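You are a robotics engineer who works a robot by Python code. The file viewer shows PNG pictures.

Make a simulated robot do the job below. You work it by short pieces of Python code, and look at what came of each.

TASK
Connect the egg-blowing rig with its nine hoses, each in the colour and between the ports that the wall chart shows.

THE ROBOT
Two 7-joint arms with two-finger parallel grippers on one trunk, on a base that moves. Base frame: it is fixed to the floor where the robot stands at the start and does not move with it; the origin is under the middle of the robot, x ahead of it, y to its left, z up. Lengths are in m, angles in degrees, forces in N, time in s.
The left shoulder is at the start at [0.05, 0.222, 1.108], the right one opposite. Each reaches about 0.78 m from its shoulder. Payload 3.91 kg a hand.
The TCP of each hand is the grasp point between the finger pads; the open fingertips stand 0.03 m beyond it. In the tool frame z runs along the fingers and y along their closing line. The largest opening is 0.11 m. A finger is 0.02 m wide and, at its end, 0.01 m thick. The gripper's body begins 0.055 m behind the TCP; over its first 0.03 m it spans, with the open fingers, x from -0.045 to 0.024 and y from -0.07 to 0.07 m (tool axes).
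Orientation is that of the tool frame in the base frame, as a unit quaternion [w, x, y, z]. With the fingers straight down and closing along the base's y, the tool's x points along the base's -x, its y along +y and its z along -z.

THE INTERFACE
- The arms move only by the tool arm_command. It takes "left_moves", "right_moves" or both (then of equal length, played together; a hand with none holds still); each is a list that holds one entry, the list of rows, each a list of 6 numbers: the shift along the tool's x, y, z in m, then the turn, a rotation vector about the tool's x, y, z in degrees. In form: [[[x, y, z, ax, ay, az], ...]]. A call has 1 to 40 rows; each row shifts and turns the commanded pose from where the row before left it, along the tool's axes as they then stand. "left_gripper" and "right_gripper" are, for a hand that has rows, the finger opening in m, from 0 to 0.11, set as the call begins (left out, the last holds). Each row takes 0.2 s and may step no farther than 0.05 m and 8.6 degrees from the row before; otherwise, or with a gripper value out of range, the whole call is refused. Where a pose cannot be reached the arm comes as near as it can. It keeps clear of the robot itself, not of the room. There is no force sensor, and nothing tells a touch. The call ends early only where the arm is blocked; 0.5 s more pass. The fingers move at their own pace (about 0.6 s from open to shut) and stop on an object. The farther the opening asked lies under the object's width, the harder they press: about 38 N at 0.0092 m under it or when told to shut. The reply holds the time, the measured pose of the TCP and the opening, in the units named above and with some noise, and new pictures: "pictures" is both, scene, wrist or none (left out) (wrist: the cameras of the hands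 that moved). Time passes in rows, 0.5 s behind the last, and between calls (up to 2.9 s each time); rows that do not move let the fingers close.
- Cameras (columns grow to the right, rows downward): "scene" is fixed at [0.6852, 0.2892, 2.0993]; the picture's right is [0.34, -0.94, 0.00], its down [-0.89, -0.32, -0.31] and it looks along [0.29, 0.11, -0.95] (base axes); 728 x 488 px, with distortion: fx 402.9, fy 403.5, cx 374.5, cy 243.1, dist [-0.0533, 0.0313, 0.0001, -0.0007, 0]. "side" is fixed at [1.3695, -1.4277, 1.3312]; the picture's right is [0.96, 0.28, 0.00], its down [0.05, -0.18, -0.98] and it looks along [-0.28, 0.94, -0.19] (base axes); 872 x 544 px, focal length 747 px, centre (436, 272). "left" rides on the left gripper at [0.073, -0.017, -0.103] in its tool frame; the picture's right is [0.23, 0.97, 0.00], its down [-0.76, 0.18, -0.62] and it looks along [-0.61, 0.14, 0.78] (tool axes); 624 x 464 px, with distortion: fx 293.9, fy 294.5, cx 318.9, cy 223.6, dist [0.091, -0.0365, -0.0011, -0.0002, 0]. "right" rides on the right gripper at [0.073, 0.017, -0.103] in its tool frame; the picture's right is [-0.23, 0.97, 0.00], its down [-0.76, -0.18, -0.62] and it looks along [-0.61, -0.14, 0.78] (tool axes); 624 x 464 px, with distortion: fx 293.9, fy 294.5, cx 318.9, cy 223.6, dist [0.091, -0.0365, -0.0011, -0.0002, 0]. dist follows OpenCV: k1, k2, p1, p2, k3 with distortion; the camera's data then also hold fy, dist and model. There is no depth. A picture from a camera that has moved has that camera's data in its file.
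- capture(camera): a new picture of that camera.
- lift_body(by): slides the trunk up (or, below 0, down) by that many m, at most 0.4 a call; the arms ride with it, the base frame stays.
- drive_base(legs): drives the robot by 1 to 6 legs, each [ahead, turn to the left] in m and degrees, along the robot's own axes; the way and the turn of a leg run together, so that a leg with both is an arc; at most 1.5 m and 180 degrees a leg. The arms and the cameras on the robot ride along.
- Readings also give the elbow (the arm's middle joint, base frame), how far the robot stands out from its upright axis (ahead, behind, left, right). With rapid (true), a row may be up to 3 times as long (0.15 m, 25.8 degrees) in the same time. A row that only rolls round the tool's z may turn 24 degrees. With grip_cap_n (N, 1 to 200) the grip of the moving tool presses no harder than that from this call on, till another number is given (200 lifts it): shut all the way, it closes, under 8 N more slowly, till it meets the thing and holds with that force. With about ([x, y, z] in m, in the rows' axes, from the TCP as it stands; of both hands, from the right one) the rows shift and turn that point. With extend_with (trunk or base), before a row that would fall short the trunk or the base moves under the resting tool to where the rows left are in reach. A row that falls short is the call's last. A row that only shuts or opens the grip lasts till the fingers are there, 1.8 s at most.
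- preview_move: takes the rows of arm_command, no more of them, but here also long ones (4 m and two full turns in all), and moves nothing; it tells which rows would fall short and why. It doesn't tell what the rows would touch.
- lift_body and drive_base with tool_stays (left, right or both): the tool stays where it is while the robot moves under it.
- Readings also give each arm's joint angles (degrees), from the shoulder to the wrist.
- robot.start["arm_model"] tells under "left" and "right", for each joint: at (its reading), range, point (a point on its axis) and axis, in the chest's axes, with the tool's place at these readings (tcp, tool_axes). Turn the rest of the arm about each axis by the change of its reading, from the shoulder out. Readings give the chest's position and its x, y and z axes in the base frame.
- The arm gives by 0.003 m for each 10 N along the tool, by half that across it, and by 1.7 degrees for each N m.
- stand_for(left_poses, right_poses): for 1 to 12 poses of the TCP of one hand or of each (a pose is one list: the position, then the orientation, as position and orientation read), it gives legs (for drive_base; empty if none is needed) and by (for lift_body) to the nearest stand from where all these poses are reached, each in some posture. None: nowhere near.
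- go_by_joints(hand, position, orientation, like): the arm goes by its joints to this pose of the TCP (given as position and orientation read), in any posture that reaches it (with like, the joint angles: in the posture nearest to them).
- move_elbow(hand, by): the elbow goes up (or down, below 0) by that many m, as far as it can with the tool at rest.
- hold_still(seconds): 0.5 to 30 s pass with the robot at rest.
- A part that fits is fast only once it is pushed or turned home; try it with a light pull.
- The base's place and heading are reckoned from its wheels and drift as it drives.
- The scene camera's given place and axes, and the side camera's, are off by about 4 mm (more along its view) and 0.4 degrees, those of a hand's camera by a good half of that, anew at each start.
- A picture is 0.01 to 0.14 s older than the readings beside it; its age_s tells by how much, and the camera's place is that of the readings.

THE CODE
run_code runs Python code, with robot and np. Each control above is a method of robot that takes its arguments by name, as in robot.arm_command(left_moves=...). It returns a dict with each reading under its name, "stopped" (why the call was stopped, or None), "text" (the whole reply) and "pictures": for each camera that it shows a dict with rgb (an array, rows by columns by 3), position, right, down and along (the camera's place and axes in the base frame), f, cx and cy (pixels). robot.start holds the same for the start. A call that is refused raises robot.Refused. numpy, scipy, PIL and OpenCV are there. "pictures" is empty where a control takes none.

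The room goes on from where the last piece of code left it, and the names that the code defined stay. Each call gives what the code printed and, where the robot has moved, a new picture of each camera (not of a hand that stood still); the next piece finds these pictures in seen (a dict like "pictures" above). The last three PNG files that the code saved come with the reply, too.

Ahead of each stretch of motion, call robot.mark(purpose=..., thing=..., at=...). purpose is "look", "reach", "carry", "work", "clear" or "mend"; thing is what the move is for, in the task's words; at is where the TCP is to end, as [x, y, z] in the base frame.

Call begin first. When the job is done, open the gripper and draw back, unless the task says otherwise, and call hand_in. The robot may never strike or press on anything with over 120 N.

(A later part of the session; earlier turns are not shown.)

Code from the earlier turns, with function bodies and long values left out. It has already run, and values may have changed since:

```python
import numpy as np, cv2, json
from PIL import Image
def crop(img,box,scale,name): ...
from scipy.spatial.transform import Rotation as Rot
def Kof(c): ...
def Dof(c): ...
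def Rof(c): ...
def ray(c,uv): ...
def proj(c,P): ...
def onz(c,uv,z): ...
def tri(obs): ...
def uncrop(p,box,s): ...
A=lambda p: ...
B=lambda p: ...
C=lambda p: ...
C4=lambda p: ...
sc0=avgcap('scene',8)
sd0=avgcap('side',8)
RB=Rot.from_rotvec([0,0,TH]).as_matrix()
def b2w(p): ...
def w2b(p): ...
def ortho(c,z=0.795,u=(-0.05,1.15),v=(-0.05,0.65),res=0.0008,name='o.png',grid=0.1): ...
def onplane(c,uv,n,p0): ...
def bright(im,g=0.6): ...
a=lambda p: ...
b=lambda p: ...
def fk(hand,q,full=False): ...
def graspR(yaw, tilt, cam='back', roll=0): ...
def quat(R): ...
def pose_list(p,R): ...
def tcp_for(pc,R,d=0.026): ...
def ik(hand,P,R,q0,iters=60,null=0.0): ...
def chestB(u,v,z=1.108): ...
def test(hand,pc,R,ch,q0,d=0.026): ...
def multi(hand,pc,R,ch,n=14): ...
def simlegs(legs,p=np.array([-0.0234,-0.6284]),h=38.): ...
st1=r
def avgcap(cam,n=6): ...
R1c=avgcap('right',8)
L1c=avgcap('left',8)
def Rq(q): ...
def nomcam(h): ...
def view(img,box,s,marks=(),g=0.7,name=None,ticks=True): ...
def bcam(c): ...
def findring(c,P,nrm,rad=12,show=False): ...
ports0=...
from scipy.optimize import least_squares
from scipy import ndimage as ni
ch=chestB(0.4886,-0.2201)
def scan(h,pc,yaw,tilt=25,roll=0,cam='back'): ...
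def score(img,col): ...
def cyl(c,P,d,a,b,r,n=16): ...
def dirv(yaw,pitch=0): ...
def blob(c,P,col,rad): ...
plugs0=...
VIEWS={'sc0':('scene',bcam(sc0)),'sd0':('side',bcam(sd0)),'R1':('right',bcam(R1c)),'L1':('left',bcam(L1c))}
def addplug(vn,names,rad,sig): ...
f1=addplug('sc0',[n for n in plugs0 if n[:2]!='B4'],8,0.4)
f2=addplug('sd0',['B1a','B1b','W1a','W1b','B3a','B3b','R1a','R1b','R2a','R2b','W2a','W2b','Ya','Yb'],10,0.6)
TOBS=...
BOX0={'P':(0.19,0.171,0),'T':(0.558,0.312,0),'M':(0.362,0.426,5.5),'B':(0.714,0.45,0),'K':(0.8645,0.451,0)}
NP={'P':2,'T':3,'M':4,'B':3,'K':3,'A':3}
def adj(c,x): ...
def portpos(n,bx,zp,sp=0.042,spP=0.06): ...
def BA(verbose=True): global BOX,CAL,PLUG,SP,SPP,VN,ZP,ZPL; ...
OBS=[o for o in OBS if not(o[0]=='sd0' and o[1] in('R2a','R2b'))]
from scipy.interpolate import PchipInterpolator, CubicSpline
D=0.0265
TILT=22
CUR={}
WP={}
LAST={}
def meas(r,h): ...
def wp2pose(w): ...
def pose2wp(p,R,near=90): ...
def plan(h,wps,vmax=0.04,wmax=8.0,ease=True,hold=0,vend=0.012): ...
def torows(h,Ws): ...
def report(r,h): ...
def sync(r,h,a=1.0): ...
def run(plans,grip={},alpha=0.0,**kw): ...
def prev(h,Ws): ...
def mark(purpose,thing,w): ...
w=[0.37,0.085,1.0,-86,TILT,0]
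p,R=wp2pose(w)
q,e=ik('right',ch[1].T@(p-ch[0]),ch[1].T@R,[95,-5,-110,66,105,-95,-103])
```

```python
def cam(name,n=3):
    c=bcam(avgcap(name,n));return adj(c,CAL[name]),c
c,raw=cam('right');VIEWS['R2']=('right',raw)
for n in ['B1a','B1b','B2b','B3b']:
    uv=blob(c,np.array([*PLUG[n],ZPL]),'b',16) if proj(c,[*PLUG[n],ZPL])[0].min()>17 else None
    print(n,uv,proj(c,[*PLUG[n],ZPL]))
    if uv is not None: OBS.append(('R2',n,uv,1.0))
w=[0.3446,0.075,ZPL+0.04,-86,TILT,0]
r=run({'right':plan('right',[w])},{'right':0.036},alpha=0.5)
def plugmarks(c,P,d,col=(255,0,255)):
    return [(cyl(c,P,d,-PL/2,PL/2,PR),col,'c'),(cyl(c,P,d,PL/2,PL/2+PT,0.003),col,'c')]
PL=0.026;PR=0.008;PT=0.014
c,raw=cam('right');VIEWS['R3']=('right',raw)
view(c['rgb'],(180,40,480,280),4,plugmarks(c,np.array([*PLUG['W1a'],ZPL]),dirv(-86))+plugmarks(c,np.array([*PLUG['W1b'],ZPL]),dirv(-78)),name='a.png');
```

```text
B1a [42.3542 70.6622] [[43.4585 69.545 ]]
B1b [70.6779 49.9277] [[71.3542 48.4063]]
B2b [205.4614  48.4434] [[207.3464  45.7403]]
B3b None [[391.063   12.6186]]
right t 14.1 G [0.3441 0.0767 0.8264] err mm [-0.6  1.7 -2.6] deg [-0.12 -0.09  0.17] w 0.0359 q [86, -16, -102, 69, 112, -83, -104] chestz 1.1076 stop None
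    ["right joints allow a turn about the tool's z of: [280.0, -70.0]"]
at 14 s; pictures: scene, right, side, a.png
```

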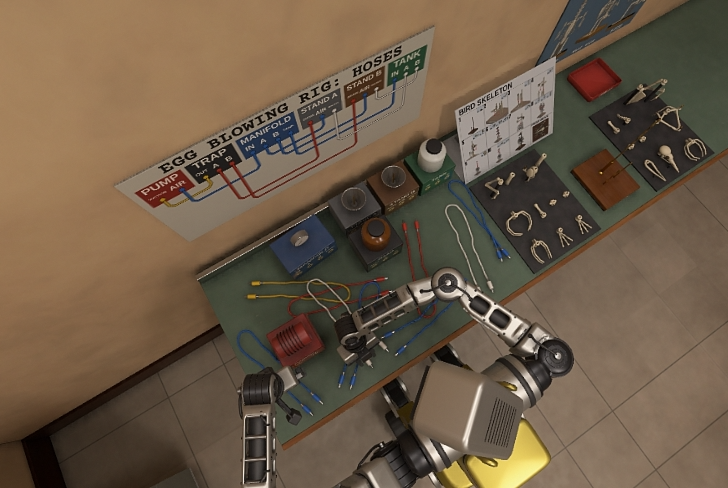

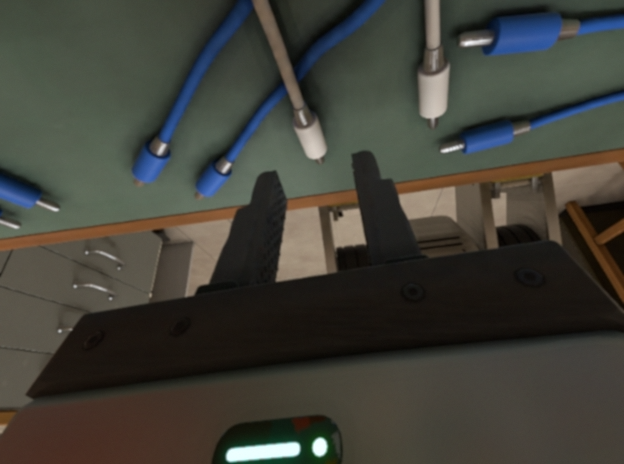

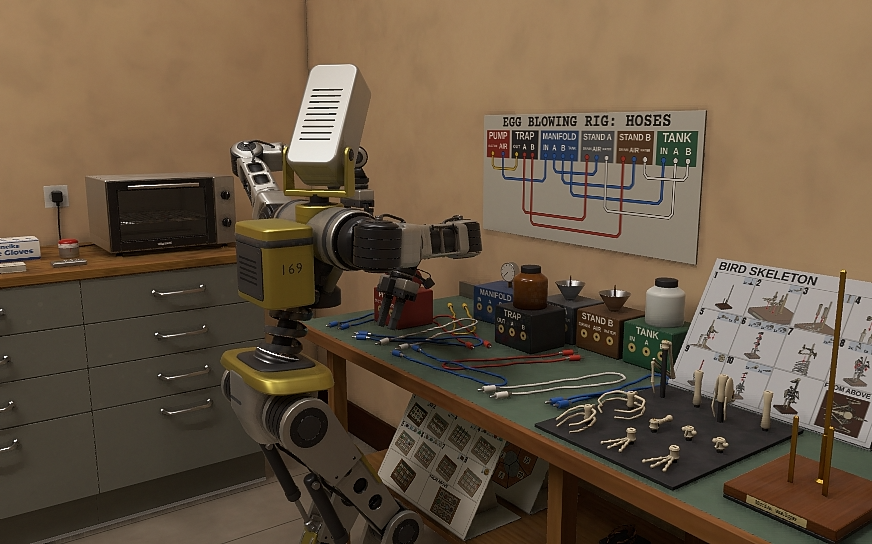

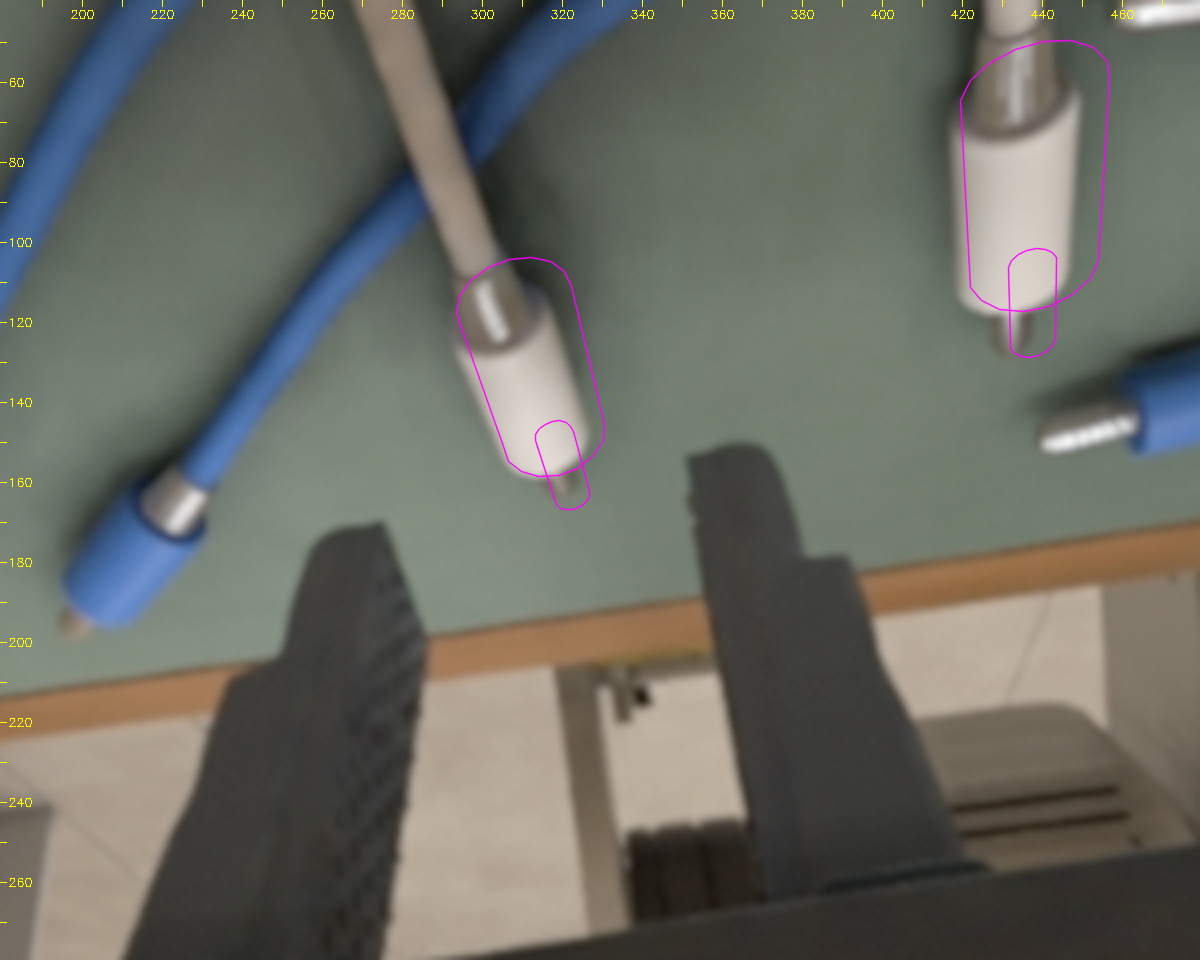

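```python
from scipy.optimize import minimize
def hullpts(H,n=60):
    H=np.vstack([H,H[:1]]).astype(float);L=np.hstack([0,np.cumsum(np.linalg.norm(np.diff(H,axis=0),axis=1))])
    t=np.linspace(0,L[-1],n,endpoint=False);f=lambda t:np.stack([np.interp(t%L[-1],L,H[:,k]) for k in(0,1)],1)
    p=f(t);d=f(t+0.7)-f(t-0.7);nn=np.stack([d[:,1],-d[:,0]],1);nn/=np.linalg.norm(nn,axis=1)[:,None]+1e-9
    if np.mean(np.sum(nn*(p-p.mean(0)),1))<0: nn=-nn
    return p,nn
def samp(S_,p): return ni.map_coordinates(S_,[p[:,1],p[:,0]],order=1,mode='nearest')
def edgescore(S_,c,P,d,L,r,off):
    p,nn=hullpts(cyl(c,P,d,-L/2,L/2,r,24));return np.mean(np.sqrt(np.maximum(samp(S_,p-off*nn)-samp(S_,p+off*nn),0)+4))
def fitplug(c,g,col,z=None,L=None,r=None,search=0.008,free=False):
    z=ZPL if z is None else z;L=L or PL;r=r or PR
    S0=score(c['rgb'],col);px=c['f']/np.linalg.norm(np.array([*g[:2],z])-c['position'])
    off=max(0.7,0.0009*px);S1=ni.gaussian_filter(S0,max(0.5,0.0007*px));S2=ni.gaussian_filter(S0,0.5)
    best=None
    for du in np.arange(-search,search+1e-6,0.002):
        for dv in np.arange(-search,search+1e-6,0.002):
            s=edgescore(S1,c,np.array([g[0]+du,g[1]+dv,z]),dirv(g[2]),L,r,2*off)
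            if best is None or s>best[0]: best=(s,du,dv)
    x=np.array([best[1]*1e3,best[2]*1e3,0,0,0])
    def f(x,S_,o): return -edgescore(S_,c,np.array([g[0]+x[0]/1e3,g[1]+x[1]/1e3,z]),dirv(g[2]+3*x[2]),L+(x[3]/1e3 if free else 0),r+(x[4]/3e3 if free else 0),o)+1e-4*(x[3]**2+x[4]**2)
    for S_,o in((S1,2*off),(S2,off)):
        s=minimize(f,x,args=(S_,o),method='Nelder-Mead',options=dict(initial_simplex=np.vstack([x,x+np.eye(5)*0.9]),xatol=0.03,fatol=1e-3));x=s.x
    out=np.array([g[0]+x[0]/1e3,g[1]+x[1]/1e3,g[2]+3*x[2]])
    return (out,L+x[3]/1e3,r+x[4]/3e3,-s.fun) if free else (out,-s.fun)
PL=0.024;PR=0.007
mk=[];FIT={}
for n in ['B2a','B2b','B3a','B3b','W1a','W1b']:
    o,L_,r_,sc_=fitplug(c,[*PLUG[n],plugs0[n][2]],n[0].lower(),free=True);print(n,o,o[:2]-PLUG[n],round(L_,4),round(r_,4),round(sc_,1));FIT[n]=o
    P=np.array([*o[:2],ZPL]);mk+=[(cyl(c,P,dirv(o[2]),-L_/2,L_/2,r_),(255,0,255),'c'),(cyl(c,P,dirv(o[2]),L_/2,L_/2+0.013,0.0025),(255,0,255),'c')]
view(c['rgb'],(120,0,600,210),3,mk,name='a.png');
```

```text
B2a [  0.2406   0.0624 219.1061] [-0.0064 -0.0045] 0.0128 0.0066 6.5
B2b [  0.269    0.0405 221.221 ] [-0.0058 -0.0041] 0.0145 0.0066 6.6
B3a [  0.4414   0.1025 173.0795] [-0.0022 -0.0005] 0.0252 0.0068 6.1
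B3b [  0.451    0.0379 189.1343] [ 0.0001 -0.0026] 0.0236 0.005 6.1
W1a [  0.3426   0.0677 -83.2456] [-0.0021 -0.0015] 0.0249 0.0068 7.5
W1b [  0.4098   0.0787 -79.1046] [-0.0012 -0.0061] 0.0163 0.0067 8.4
at 14 s; pictures: a.png
```

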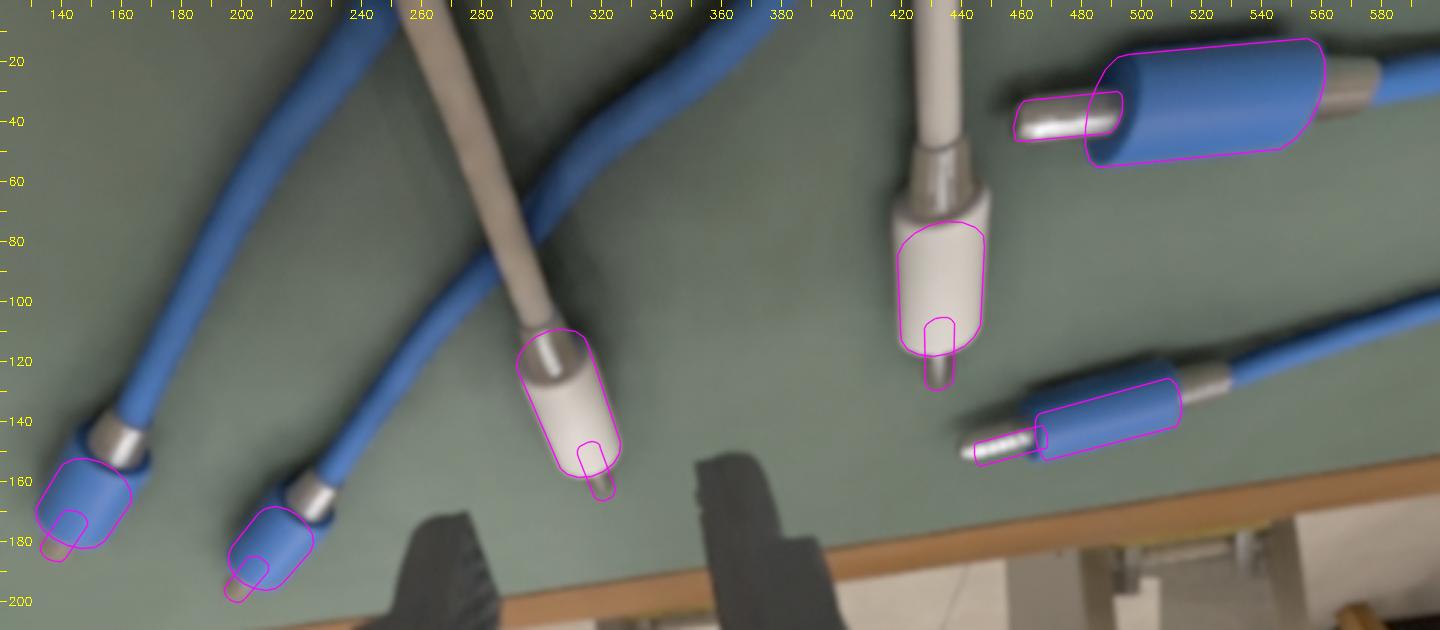

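```python
PL=0.025;PR=0.007;PT=0.013
def edgescore(S_,c,P,d,L,r,off):
    p,nn=hullpts(cyl(c,P,d,-L/2,L/2,r,24));v=np.sqrt(np.maximum(samp(S_,p-off*nn)-samp(S_,p+off*nn),0)+4)
    a=proj(c,[P+0.01*d,P-0.01*d]);ax=a[0]-a[1];ax/=np.linalg.norm(ax)
    w=np.where(nn@ax<-0.6,0.1,1.0);return np.sum(v*w)/np.sum(w)
def plugmarks(c,P,d,col=(255,0,255)):
    return [(cyl(c,P,d,-PL/2,PL/2,PR),col,'c'),(cyl(c,P,d,PL/2,PL/2+PT-0.001,0.0024),col,'c')]
OBS=[o for o in OBS if o[0]!='R3']
mk=[]
for n in ['B2a','B2b','B3a','B3b','W1a','W1b']:
    o,sc_=fitplug(c,[*PLUG[n],plugs0[n][2]],n[0].lower(),search=0.004);print(n,o,o[:2]-PLUG[n],round(sc_,1));FIT[n]=o
    P=np.array([*o[:2],ZPL]);mk+=plugmarks(c,P,dirv(o[2]));OBS.append(('R3',n,proj(c,P)[0],1.0))
view(c['rgb'],(120,0,600,210),3,mk,name='a.png');
BA();print(VN,{k:v.round(4).tolist() for k,v in PLUG.items()})
```

```text
B2a [  0.2456   0.0668 220.4698] [-0.0015 -0.0001] 6.6
B2b [  0.2731   0.0444 221.607 ] [-0.0018 -0.0002] 6.5
B3a [  0.4415   0.1027 173.5837] [-0.0021 -0.0004] 5.8
B3b [  0.45     0.0409 190.1164] [-0.001   0.0004] 5.5
W1a [  0.3426   0.0677 -83.5538] [-0.0021 -0.0015] 7.9
W1b [  0.4088   0.0832 -79.3995] [-0.0021 -0.0016] 8.2
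rms 0.40270966955928256 g [0.8207 0.7887 0.0421 0.0599] sd [0.0012 0.0011 0.0002 0.0005]
{'scene': array([-0.0006,  0.0014, -0.0048,  0.044 ,  0.2257,  0.4569]), 'side': array([-0.0067,  0.0041,  0.0044, -0.2423,  0.4427,  0.2295]), 'right': array([ 0.001 , -0.0003,  0.0027,  0.2678,  0.012 ,  0.0015]), 'left': array([ 0.001 , -0.0006,  0.0013,  0.0036,  0.0754,  0.1116])}
{'P': array([ 0.1858,  0.1758, -0.9838]), 'T': array([ 0.5651,  0.3128, -0.7581]), 'M': array([0.3645, 0.4285, 4.9381]), 'B': array([ 0.7225,  0.4507, -0.4465]), 'K': array([ 0.8746,  0.4493, -0.1735])}
{'R1': array([ 0.0001, -0.0001, -0.0001,  0.0314,  0.0165, -0.1298]), 'L1': array([ 0.0001, -0.    ,  0.    ,  0.0036,  0.0207,  0.001 ]), 'R2': array([ 0.0001, -0.0002, -0.0001,  0.0463,  0.0077,  0.0145]), 'R3': array([ 0.0001,  0.    , -0.0001, -0.0065,  0.0143,  0.002 ])} {'B1a': [0.1105, 0.0494], 'B1b': [0.1521, 0.0625], 'B2a': [0.2456, 0.0666], 'B2b': [0.273, 0.0439], 'B3a': [0.4421, 0.1026], 'B3b': [0.4505, 0.0404], 'R1a': [0.5188, 0.2689], 'R1b': [0.5069, 0.2222], 'R2a': [0.6918, 0.3811], 'R2b': [0.7317, 0.3638], 'W1a': [0.3429, 0.0679], 'W1b': [0.4093, 0.0832], 'W2a': [0.7746, 0.0594], 'W2b': [0.8187, 0.0553], 'Ya': [0.1281, 0.4485], 'Yb': [0.1607, 0.4806]}
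at 14 s; pictures: a.png
```

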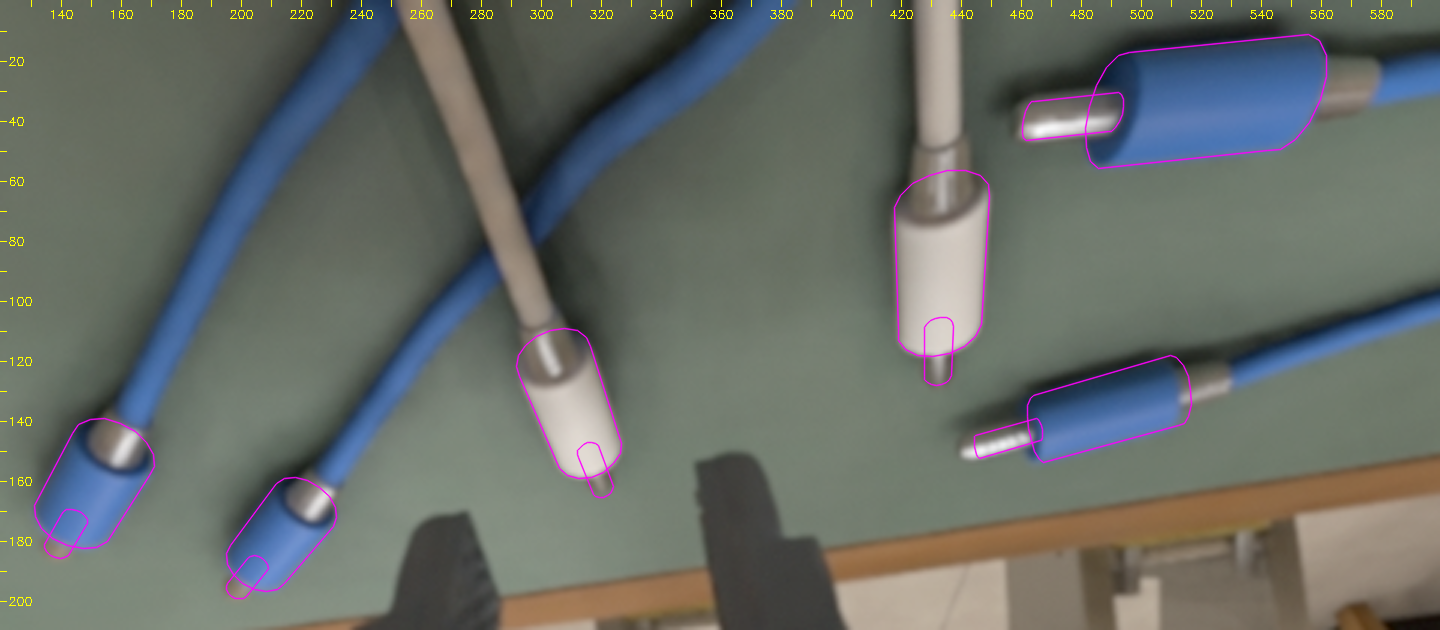

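```python
def grab(h,o,thing,dz=0.0008,back=0.001,pre=0.028,tilt=None,yaw=None,via=None):
    y=o[2] if yaw is None else yaw;y+=360*np.round((WP[h][3]-y)/360);d=dirv(o[2])
    w=[o[0]-back*d[0],o[1]-back*d[1],ZPL+dz,y,tilt or WP[h][4],0]
    mark('reach',thing,w)
    mid=list(w);mid[2]+=0.014
    run({h:plan(h,(via or [])+[mid,w],vend=0.006)},{h:pre})
    return run({h:[WP[h]]},{h:0.0})
o=[0.3428,0.0678,-83.5]
r=grab('right',o,'white hose')
c,raw=cam('right')
view(c['rgb'],(250,100,390,260),6,plugmarks(c,np.array([*o[:2],ZPL]),dirv(o[2])),name='a.png');
```

```text
right t 15.3 G [0.3427 0.0686 0.7899] err mm [-0.  -0.2  0.4] deg [ 0.01  0.05 -0.05] w 0.0281 q [82, -17, -105, 67, 109, -81, -106] chestz 1.1076 stop None
    ["right joints allow a turn about the tool's z of: [280.0, -60.0]"]
right t 15.9 G [0.3427 0.0687 0.7899] err mm [ 0.1 -0.1  0.4] deg [ 0.03  0.04 -0.1 ] w 0.0122 q [82, -17, -105, 67, 109, -81, -106] chestz 1.1076 stop None
    ["right joints allow a turn about the tool's z of: [280.0, -60.0]"]
at 16 s; pictures: scene, right, side, a.png
```

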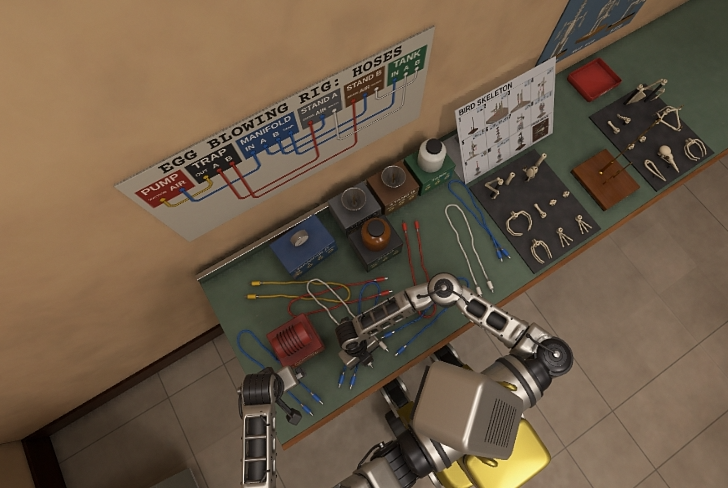

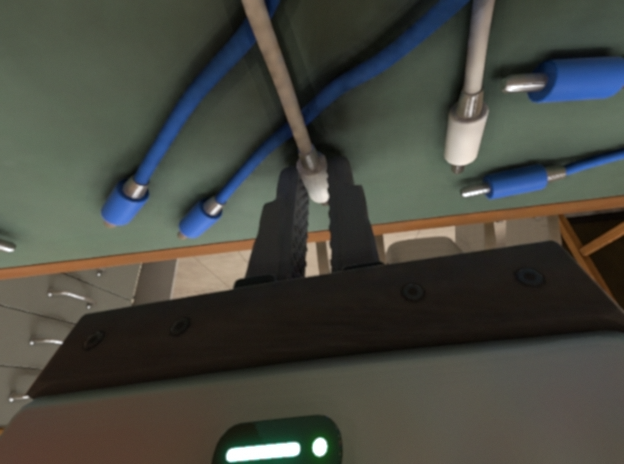

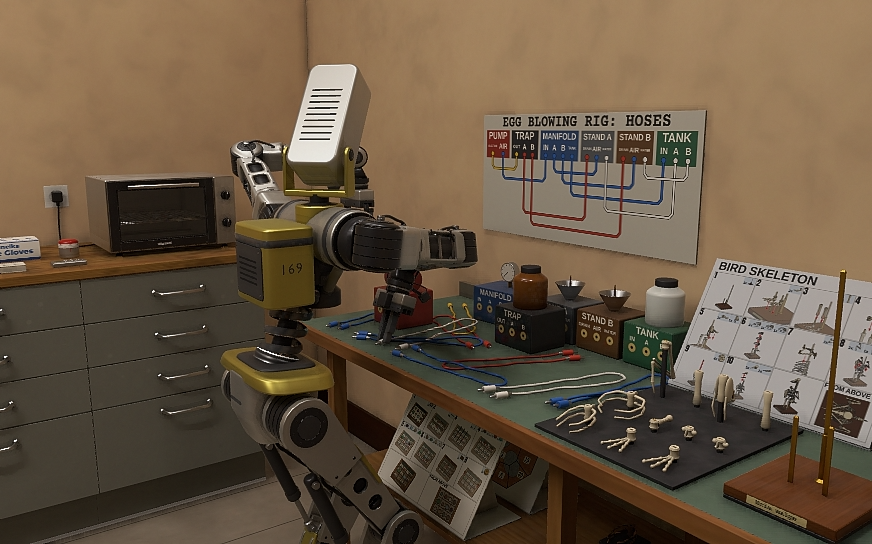

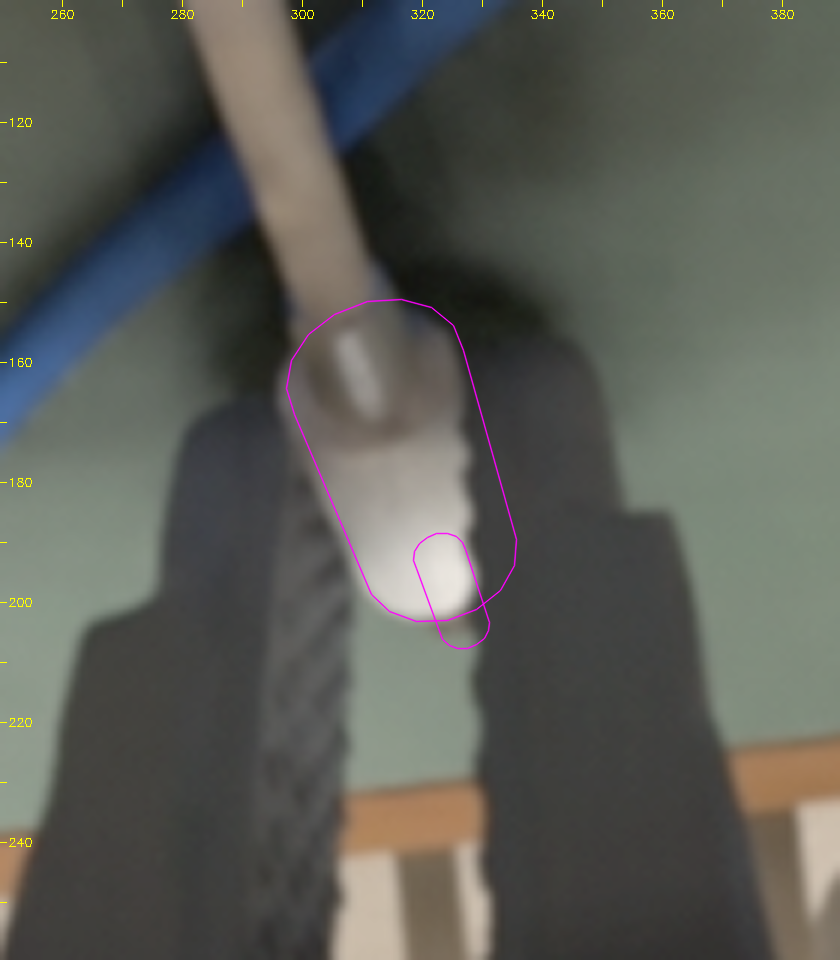

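```python
def port(n): return portpos(n,BOX[n[0]+n[2:]],ZP,SP,SPP)
def pyaw(n): return 90+BOX[n[0]+n[2:]][2]
def atport(n,back,up=0,near=None,tilt=None,roll=0,left=0):
    y=pyaw(n);d=dirv(y);p=port(n)-back*d+[0,0,up]+left*dirv(y+90)
    if near is not None: y+=360*np.round((near-y)/360)
    return [*p,y,TILT if tilt is None else tilt,roll]
print(WP['right'])
wps=[[0.345,0.075,0.84,-86,22,0],[0.40,0.10,0.95,-125,22,0],[0.55,0.13,0.985,-200,22,0],[0.74,0.22,0.96,-258,22,0],atport('K2',0.065,0.06,-270)]
Ws=plan('right',wps,vmax=0.035)
if prev('right',Ws):
    mark('carry','white hose to tank A',atport('K2',0.014,0,-270))
    r=run({'right':Ws})
    c,raw=cam('right')
    view(c['rgb'],(200,80,440,260),5,[(proj(c,[port(n) for n in('K1','K2','K3')]),(255,0,255))],name='a.png');
    cs,_=cam('side',4);g=proj(cs,WP['right'][:3])[0];view(cs['rgb'],(g[0]-45,g[1]-30,g[0]+45,g[1]+35),10,plugmarks(cs,WP['right'][:3],dirv(90)),name='b.png');
```

```text
[  0.3427   0.0688   0.7895 -83.5     22.0647   0.    ]
preview 33 every row is in reach
right t 22.9 G [0.8738 0.3853 0.8818] err mm [-0.6  1.1  1.2] deg [-0.08 -0.11  0.5 ] w 0.0121 q [104, 49, -120, 69, 99, -55, 18] chestz 1.1081 stop None
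    ["right joints allow a turn about the tool's z of: [160.0, -190.0]"]
at 26 s; pictures: scene, right, side, a.png, b.png
```

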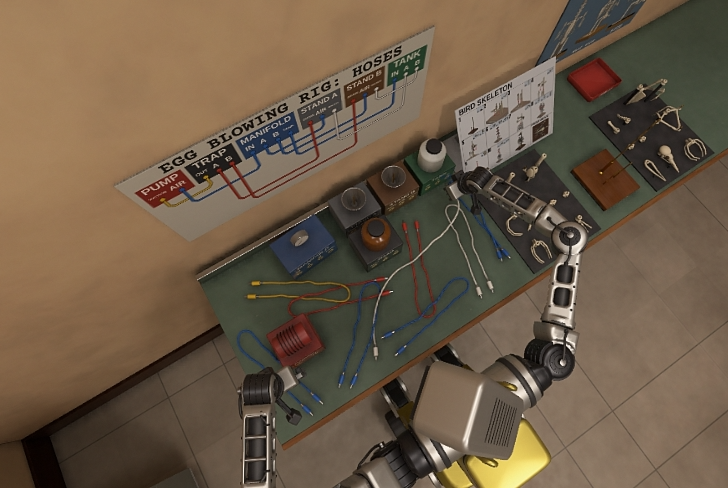

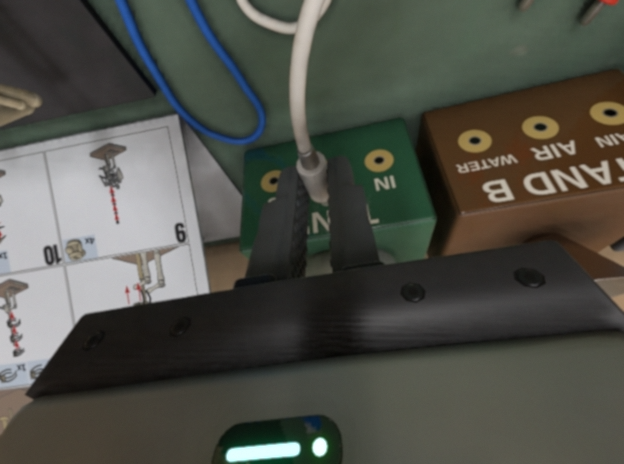

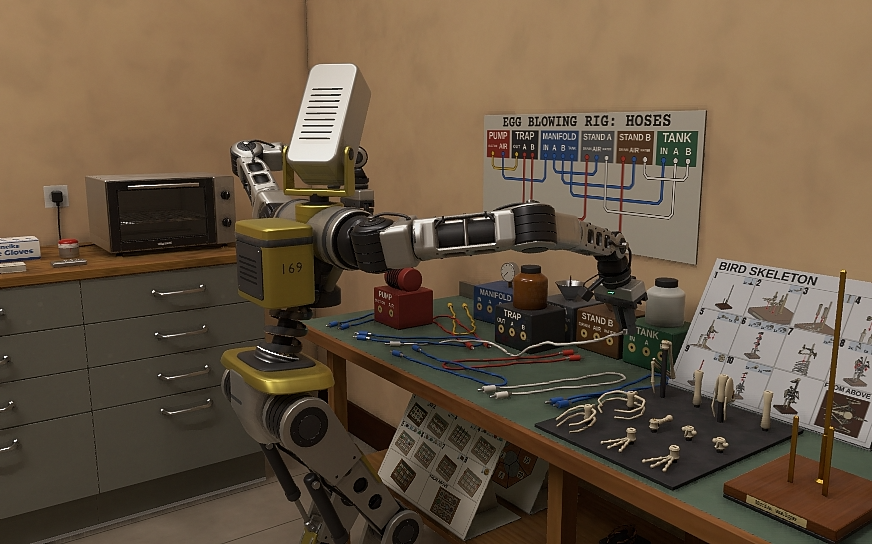

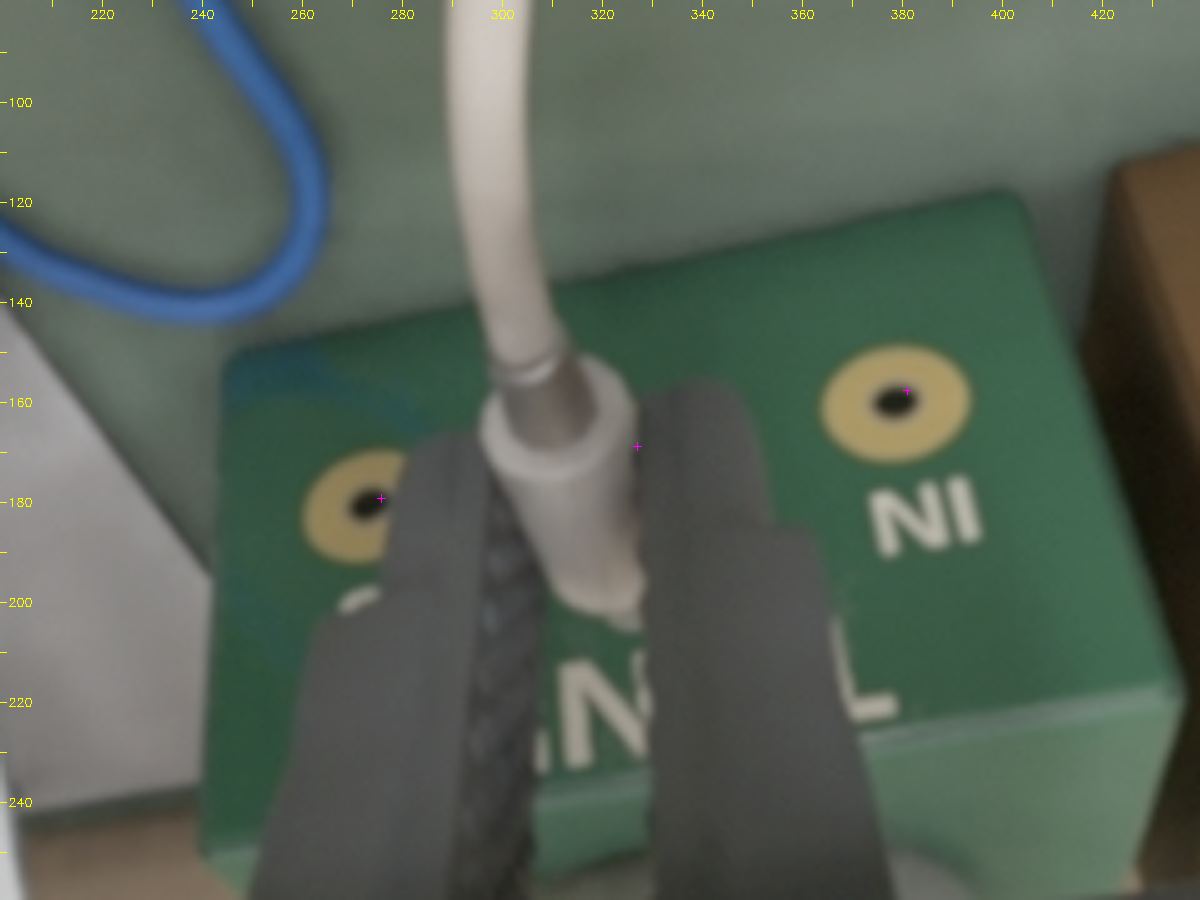

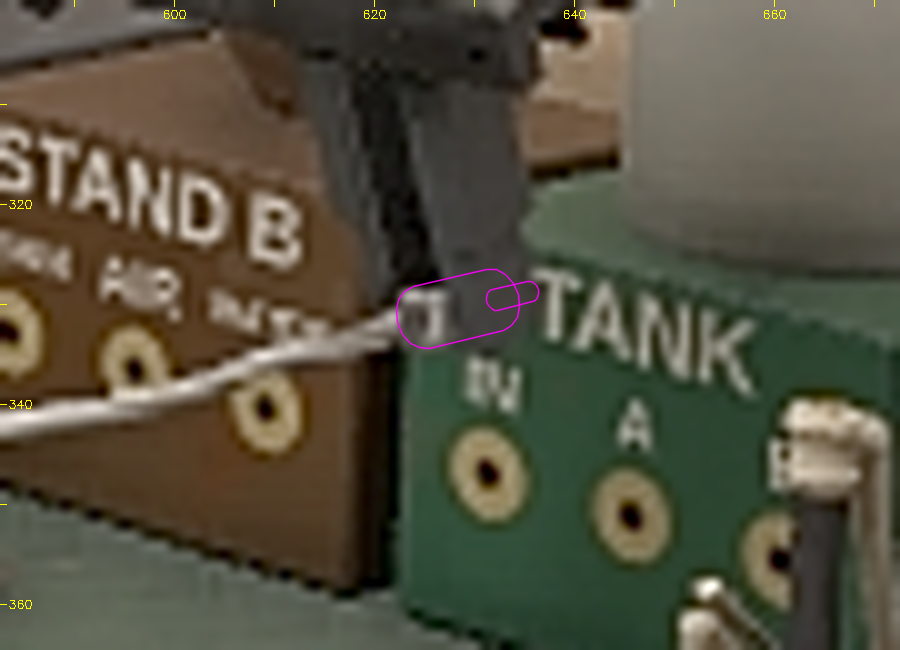

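```python
def circ(P,d,r,n=32):
    e1=np.cross(d,[0,0,1.]);e1/=np.linalg.norm(e1);e2=np.cross(e1,d);t=np.linspace(0,2*np.pi,n,endpoint=False)
    return P+r*(np.outer(np.cos(t),e1)+np.outer(np.sin(t),e2))
RR=0.0115
def fitring(c,P,yaw,search=0.005):
    f=c['rgb'].astype(float);Y=ni.gaussian_filter(np.minimum(f[...,0],f[...,1]*1.25)-f[...,2]+0.3*f[...,0],0.6);d=dirv(yaw);e=dirv(yaw-90)
    def sco(x):
        Q=P+e*x[0]/1e3+np.array([0,0,x[1]/1e3]);v=lambda r:samp(Y,proj(c,circ(Q,d,r)))
        a=v(RR-0.0011)-v(RR+0.0011);b=v(0.0062)-v(0.0024)
        return np.mean(np.sqrt(np.maximum(a,0)+9))+0.4*np.mean(np.sqrt(np.maximum(b,0)+9))
    g=np.arange(-search*1e3,search*1e3+.1,1.25);x=max(([a,b] for a in g for b in g),key=sco)
    s=minimize(lambda x:-sco(x),x,method='Nelder-Mead',options=dict(initial_simplex=np.vstack([x,np.array(x)+np.eye(2)*0.5]),xatol=0.02,fatol=1e-4))
    return P+e*s.x[0]/1e3+np.array([0,0,s.x[1]/1e3]),-s.fun
def seeports(h,names,vn,c=None,raw=None,minsc=6.3,add=True,search=0.005):
    if c is None: c,raw=cam(h)
    mk=[]
    if add:
        VIEWS[vn]=(h,raw);OBS[:]=[o for o in OBS if o[0]!=vn]
    for n in names:
        Q,s=fitring(c,port(n),pyaw(n),search);ok=s>minsc;print('  ',n,'d mm',((Q-port(n))*1e3).round(1),'score',round(s,1),'' if ok else 'SKIP')
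        if ok:
            mk+=[(proj(c,circ(Q,dirv(pyaw(n)),RR)),(255,0,255),'c'),(proj(c,Q),(255,0,255))]
            if add: OBS.append((vn,n,proj(c,Q)[0],0.35))
    return c,mk
c,mk=seeports('right',['K1','K3','B2','B3'],'R4',c,raw)
BA();print(VN['R4'],port('K2'))
def handcam(h): return adj(nomcam(h),CAL[h])
def inhand(h,s,hh,pitch,tilt=22,l=0):
    t=np.radians(tilt);f=np.array([-np.cos(t),0,np.sin(t)]);up=np.array([-np.sin(t),0,-np.cos(t)]);p=np.radians(pitch)
    return np.array([0,l,D])+s*f+hh*up,np.cos(p)*f+np.sin(p)*up
def circT(P,d,r,n=32):
    e1=np.array([0,1.,0]);e2=np.cross(e1,d);t=np.linspace(0,2*np.pi,n,endpoint=False);return P+r*(np.outer(np.cos(t),e1)+np.outer(np.sin(t),e2))
def handmarks(h,s,hh,pitch,tilt=22,l=0,col=(255,0,255)):
    hc=handcam(h);P,d=inhand(h,s,hh,pitch,tilt,l)
    return [(proj(hc,circT(P+a*d,d,r)),col,'c') for a,r in[(-PL/2,PR),(PL/2,PR),(-PL/2,0.0042),(-PL/2-0.009,0.0036),(PL/2+PT-0.0024,0.0025)]]
Image.fromarray(np.hstack([view(c['rgb'],(285,135,345,220),9,handmarks('right',0.001,-0.0012,p_)) for p_ in(0,-4)]+[view(c['rgb'],(285,135,345,220),9)])).save('a.png')
view(c['rgb'],(240,90,624,210),4,mk,name='b.png');
```

```text
K1 d mm [ 2.2 -0.   1.8] score 12.2 
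   K3 d mm [ 2.2 -0.   0.7] score 8.7 
   B2 d mm [ 2.9 -0.   2.1] score 10.8 
   B3 d mm [ 2.4 -0.   1.8] score 10.9 
rms 0.4088120342467305 g [0.8207 0.7886 0.0422 0.0599] sd [0.0008 0.0009 0.0002 0.0005]
{'scene': array([-0.001 ,  0.0016, -0.0082,  0.0926,  0.2448,  0.4578]), 'side': array([-0.0063,  0.0036, -0.0013, -0.2421,  0.4413,  0.2194]), 'right': array([ 0.001 , -0.0005,  0.0025,  0.2231,  0.0279, -0.0365]), 'left': array([ 0.001 , -0.0006,  0.0013, -0.0032,  0.0756,  0.1085])}
{'P': array([ 0.1858,  0.1759, -0.9707]), 'T': array([ 0.5657,  0.3135, -0.7127]), 'M': array([0.3647, 0.4294, 4.9491]), 'B': array([ 0.7236,  0.4521, -0.605 ]), 'K': array([ 0.8764,  0.4501, -0.8743])}
[ 0.0001 -0.0003 -0.      0.0464  0.0423 -0.0376] [0.8764 0.4501 0.8207]
at 26 s; pictures: a.png, b.png
```

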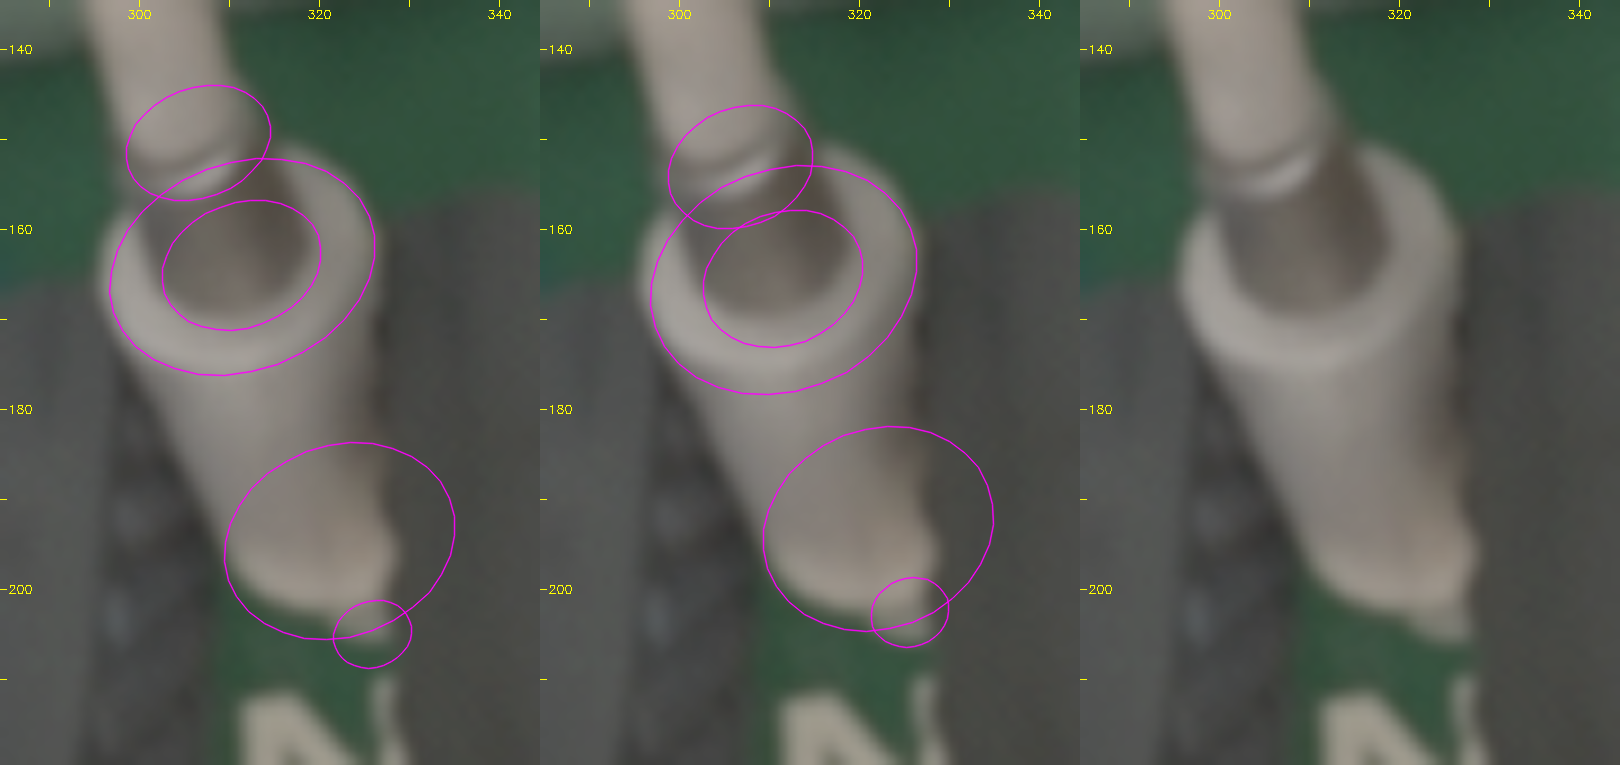

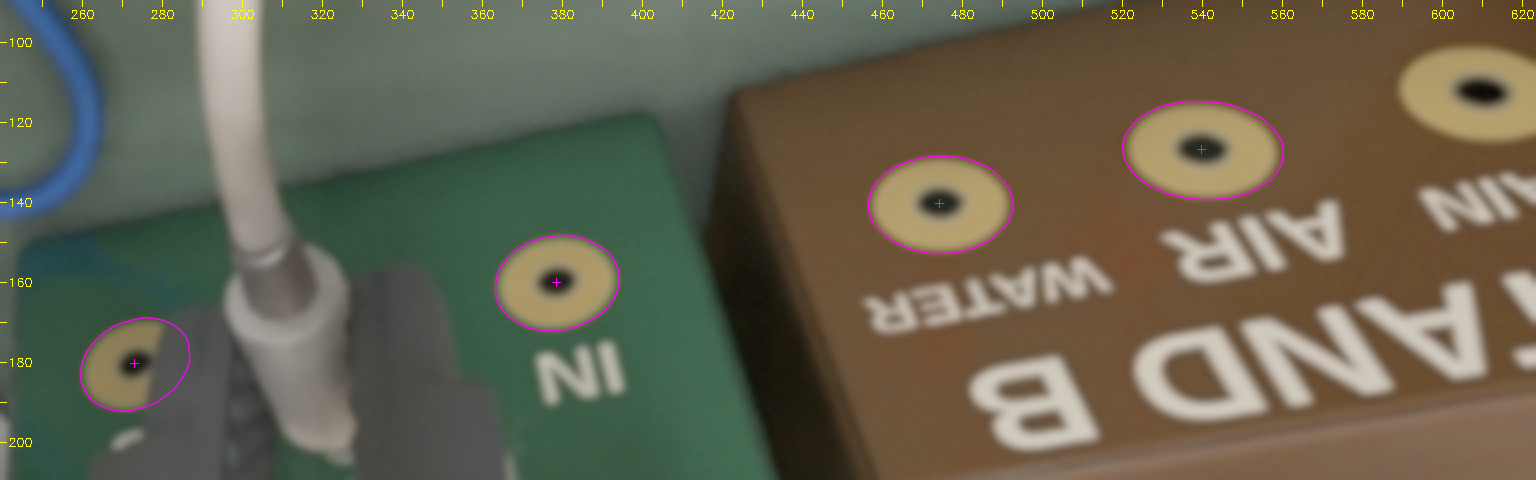

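```python
PL=0.024;PT=0.012
def tipfrom(h,uv,s,tilt=22):
    hc=handcam(h);o,d=ray(hc,uv);t=np.radians(tilt);f=np.array([-np.cos(t),0,np.sin(t)]);up=np.array([-np.sin(t),0,-np.cos(t)]);G=np.array([0,0,D])
    X=o+d*((s-(o-G)@f)/(d@f));return X[1],(X-G)@up
print(tipfrom('right',(325.3,201.5),0.0225),tipfrom('right',(310.8,163.0),-0.011))
w=atport('K2',0.030,0.002,-270)
r=run({'right':plan('right',[atport('K2',0.045,0.012,-270),w],vend=0.006)})
c,mk=seeports('right',['K1','B3','B2'],'R5')
BA(False);print(VN['R5'],port('K2'),ZP,ZPL)
c,raw=cam('right')
view(c['rgb'],(240,130,440,260),6,mk+[(proj(c,circ(port('K2'),dirv(90),0.003)),(0,255,255),'c'),(proj(c,circ(port('K2'),dirv(90),RR)),(0,255,255),'c')],name='a.png');
cs,_=cam('side',6);g=proj(cs,WP['right'][:3])[0];view(cs['rgb'],(g[0]-25,g[1]-20,g[0]+35,g[1]+20),14,[(proj(cs,port('K2')),(255,0,255))],name='b.png');
```

```text
(np.float64(9.32926554103354e-05), np.float64(-0.002493131244255974)) (np.float64(-0.0002827911119830072), np.float64(-0.0022477111038524556))
right t 27.6 G [0.8739 0.4213 0.8224] err mm [-2.2  1.2 -0.4] deg [ 0.18 -0.39 -0.  ] w 0.0121 q [92, 39, -118, 51, 104, -50, 11] chestz 1.1078 stop None
    ["right joints allow a turn about the tool's z of: [170.0, -180.0]"]
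   K1 d mm [ 0.2 -0.   0.9] score 11.6 
   B3 d mm [ 0.5 -0.   0.8] score 11.5 
   B2 d mm [-0.5  0.   0.7] score 7.1 
[ 0.0002 -0.0004  0.0004  0.0204 -0.0588 -0.017 ] [0.8766 0.4498 0.8212] 0.8212450875934146 0.7889356016978891
at 32 s; pictures: scene, right, side, a.png, b.png
```

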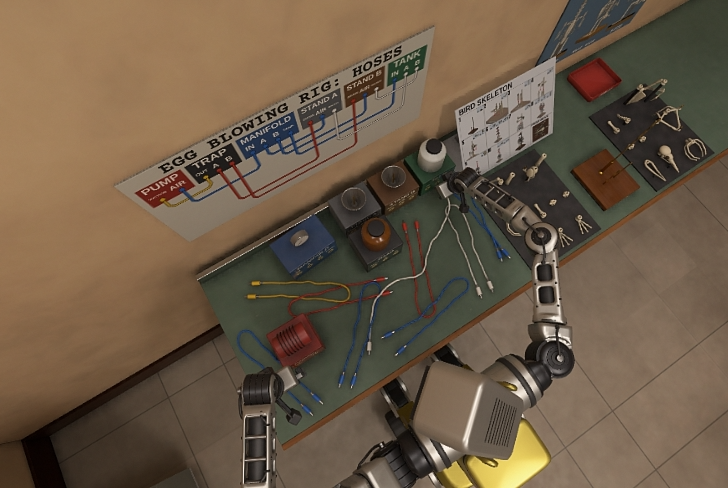

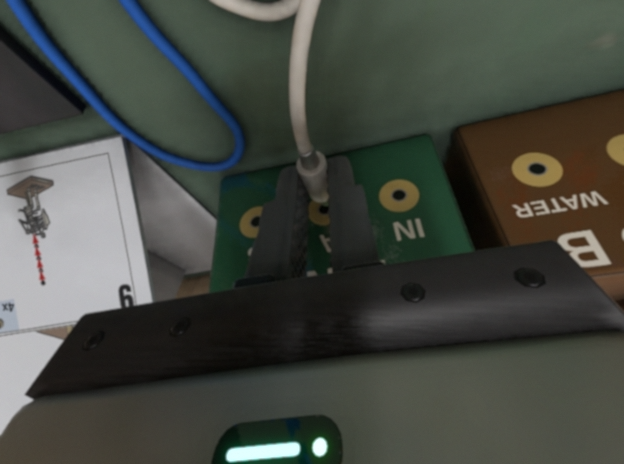

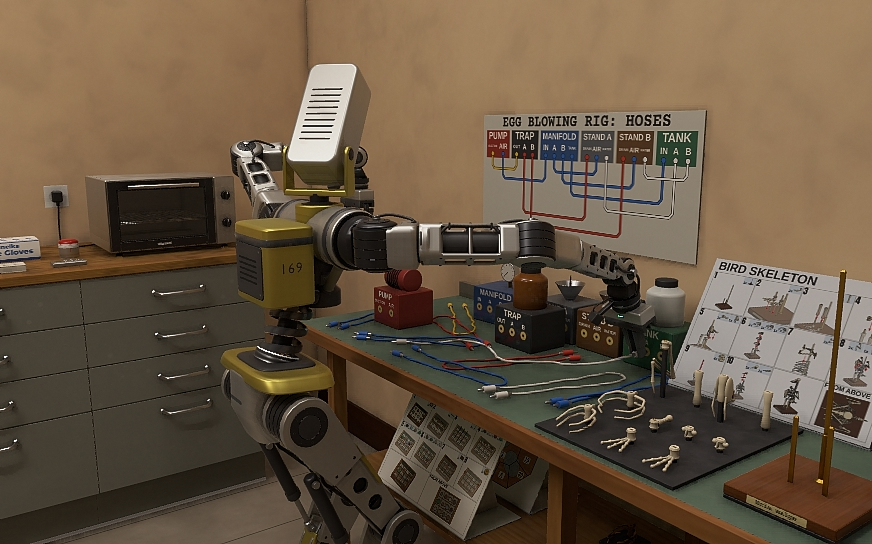

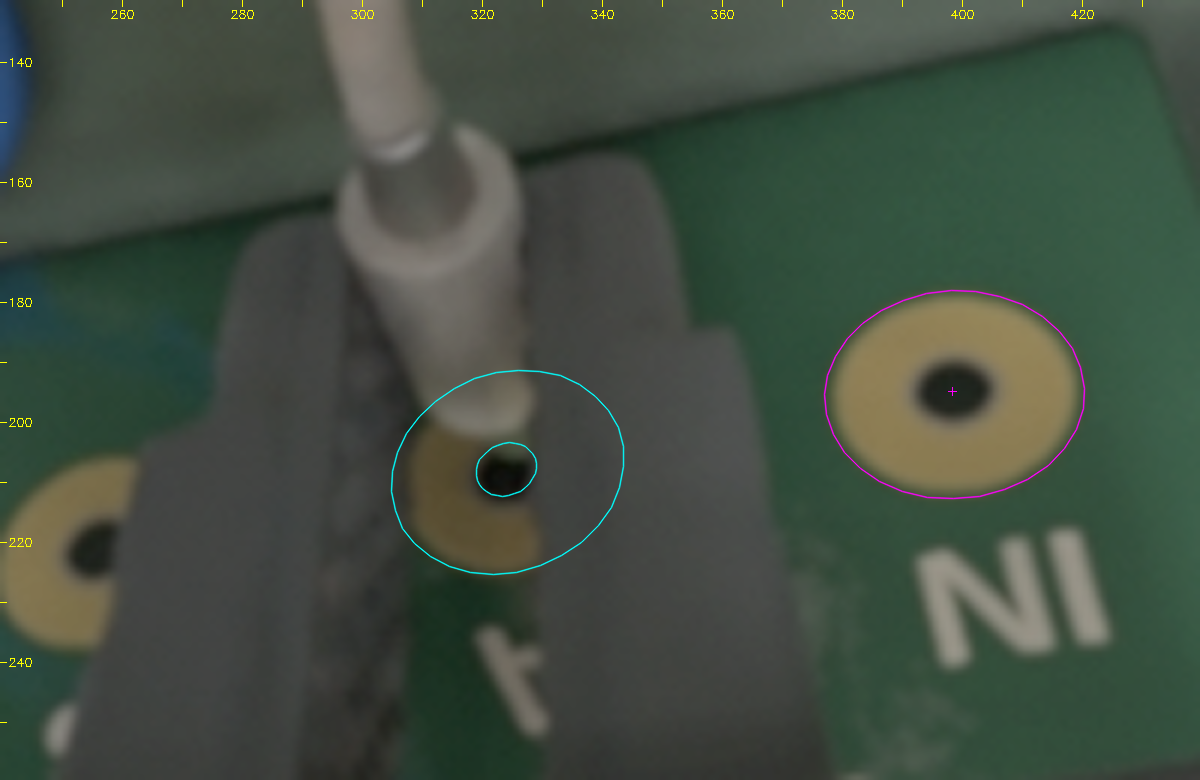

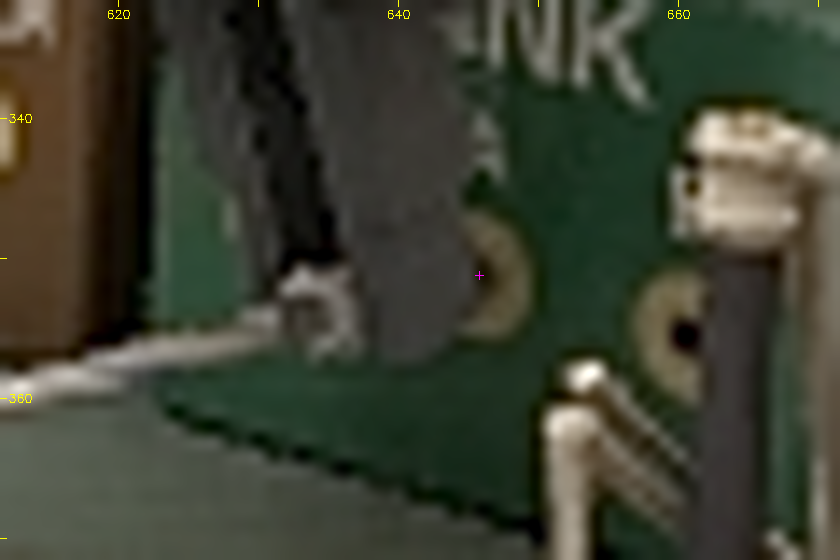

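```python
RR=0.011
def camtool(h,raw):
    n=nomcam(h);R=Rof(raw)@Rof(n).T;return raw['position']-R@n['position'],R
def toolest(h,raw,r=None):
    p1,R1=camtool(h,raw);p2,R2=meas(r or LAST['r'],h)
    return 0.5*(p1+p2),Rot.from_matrix([R1,R2]).mean().as_matrix()
p1,R1=camtool('right',raw);print('cam-derived err',(p1-CUR['right'][0])*1e3,np.degrees(Rot.from_matrix(R1@CUR['right'][1].T).as_rotvec()))
Q,s=fitring(c,port('K2'),pyaw('K2'),0.003);print(Q-port('K2'),s,proj(c,Q))
G=p1+R1[:,2]*D;print('G',G,'port-G',(Q-G)*1e3)
```

```text
cam-derived err [-1.5953  1.6359  0.6379] [ 0.1627 -0.2906  0.1928]
[-0.0006  0.      0.0006] 6.643999317969414 [[324.8963 208.4751]]
G [0.8744 0.4218 0.8234] port-G [ 1.6437 28.0847 -1.5136]
at 32 s; pictures: none, as the robot has not moved
```

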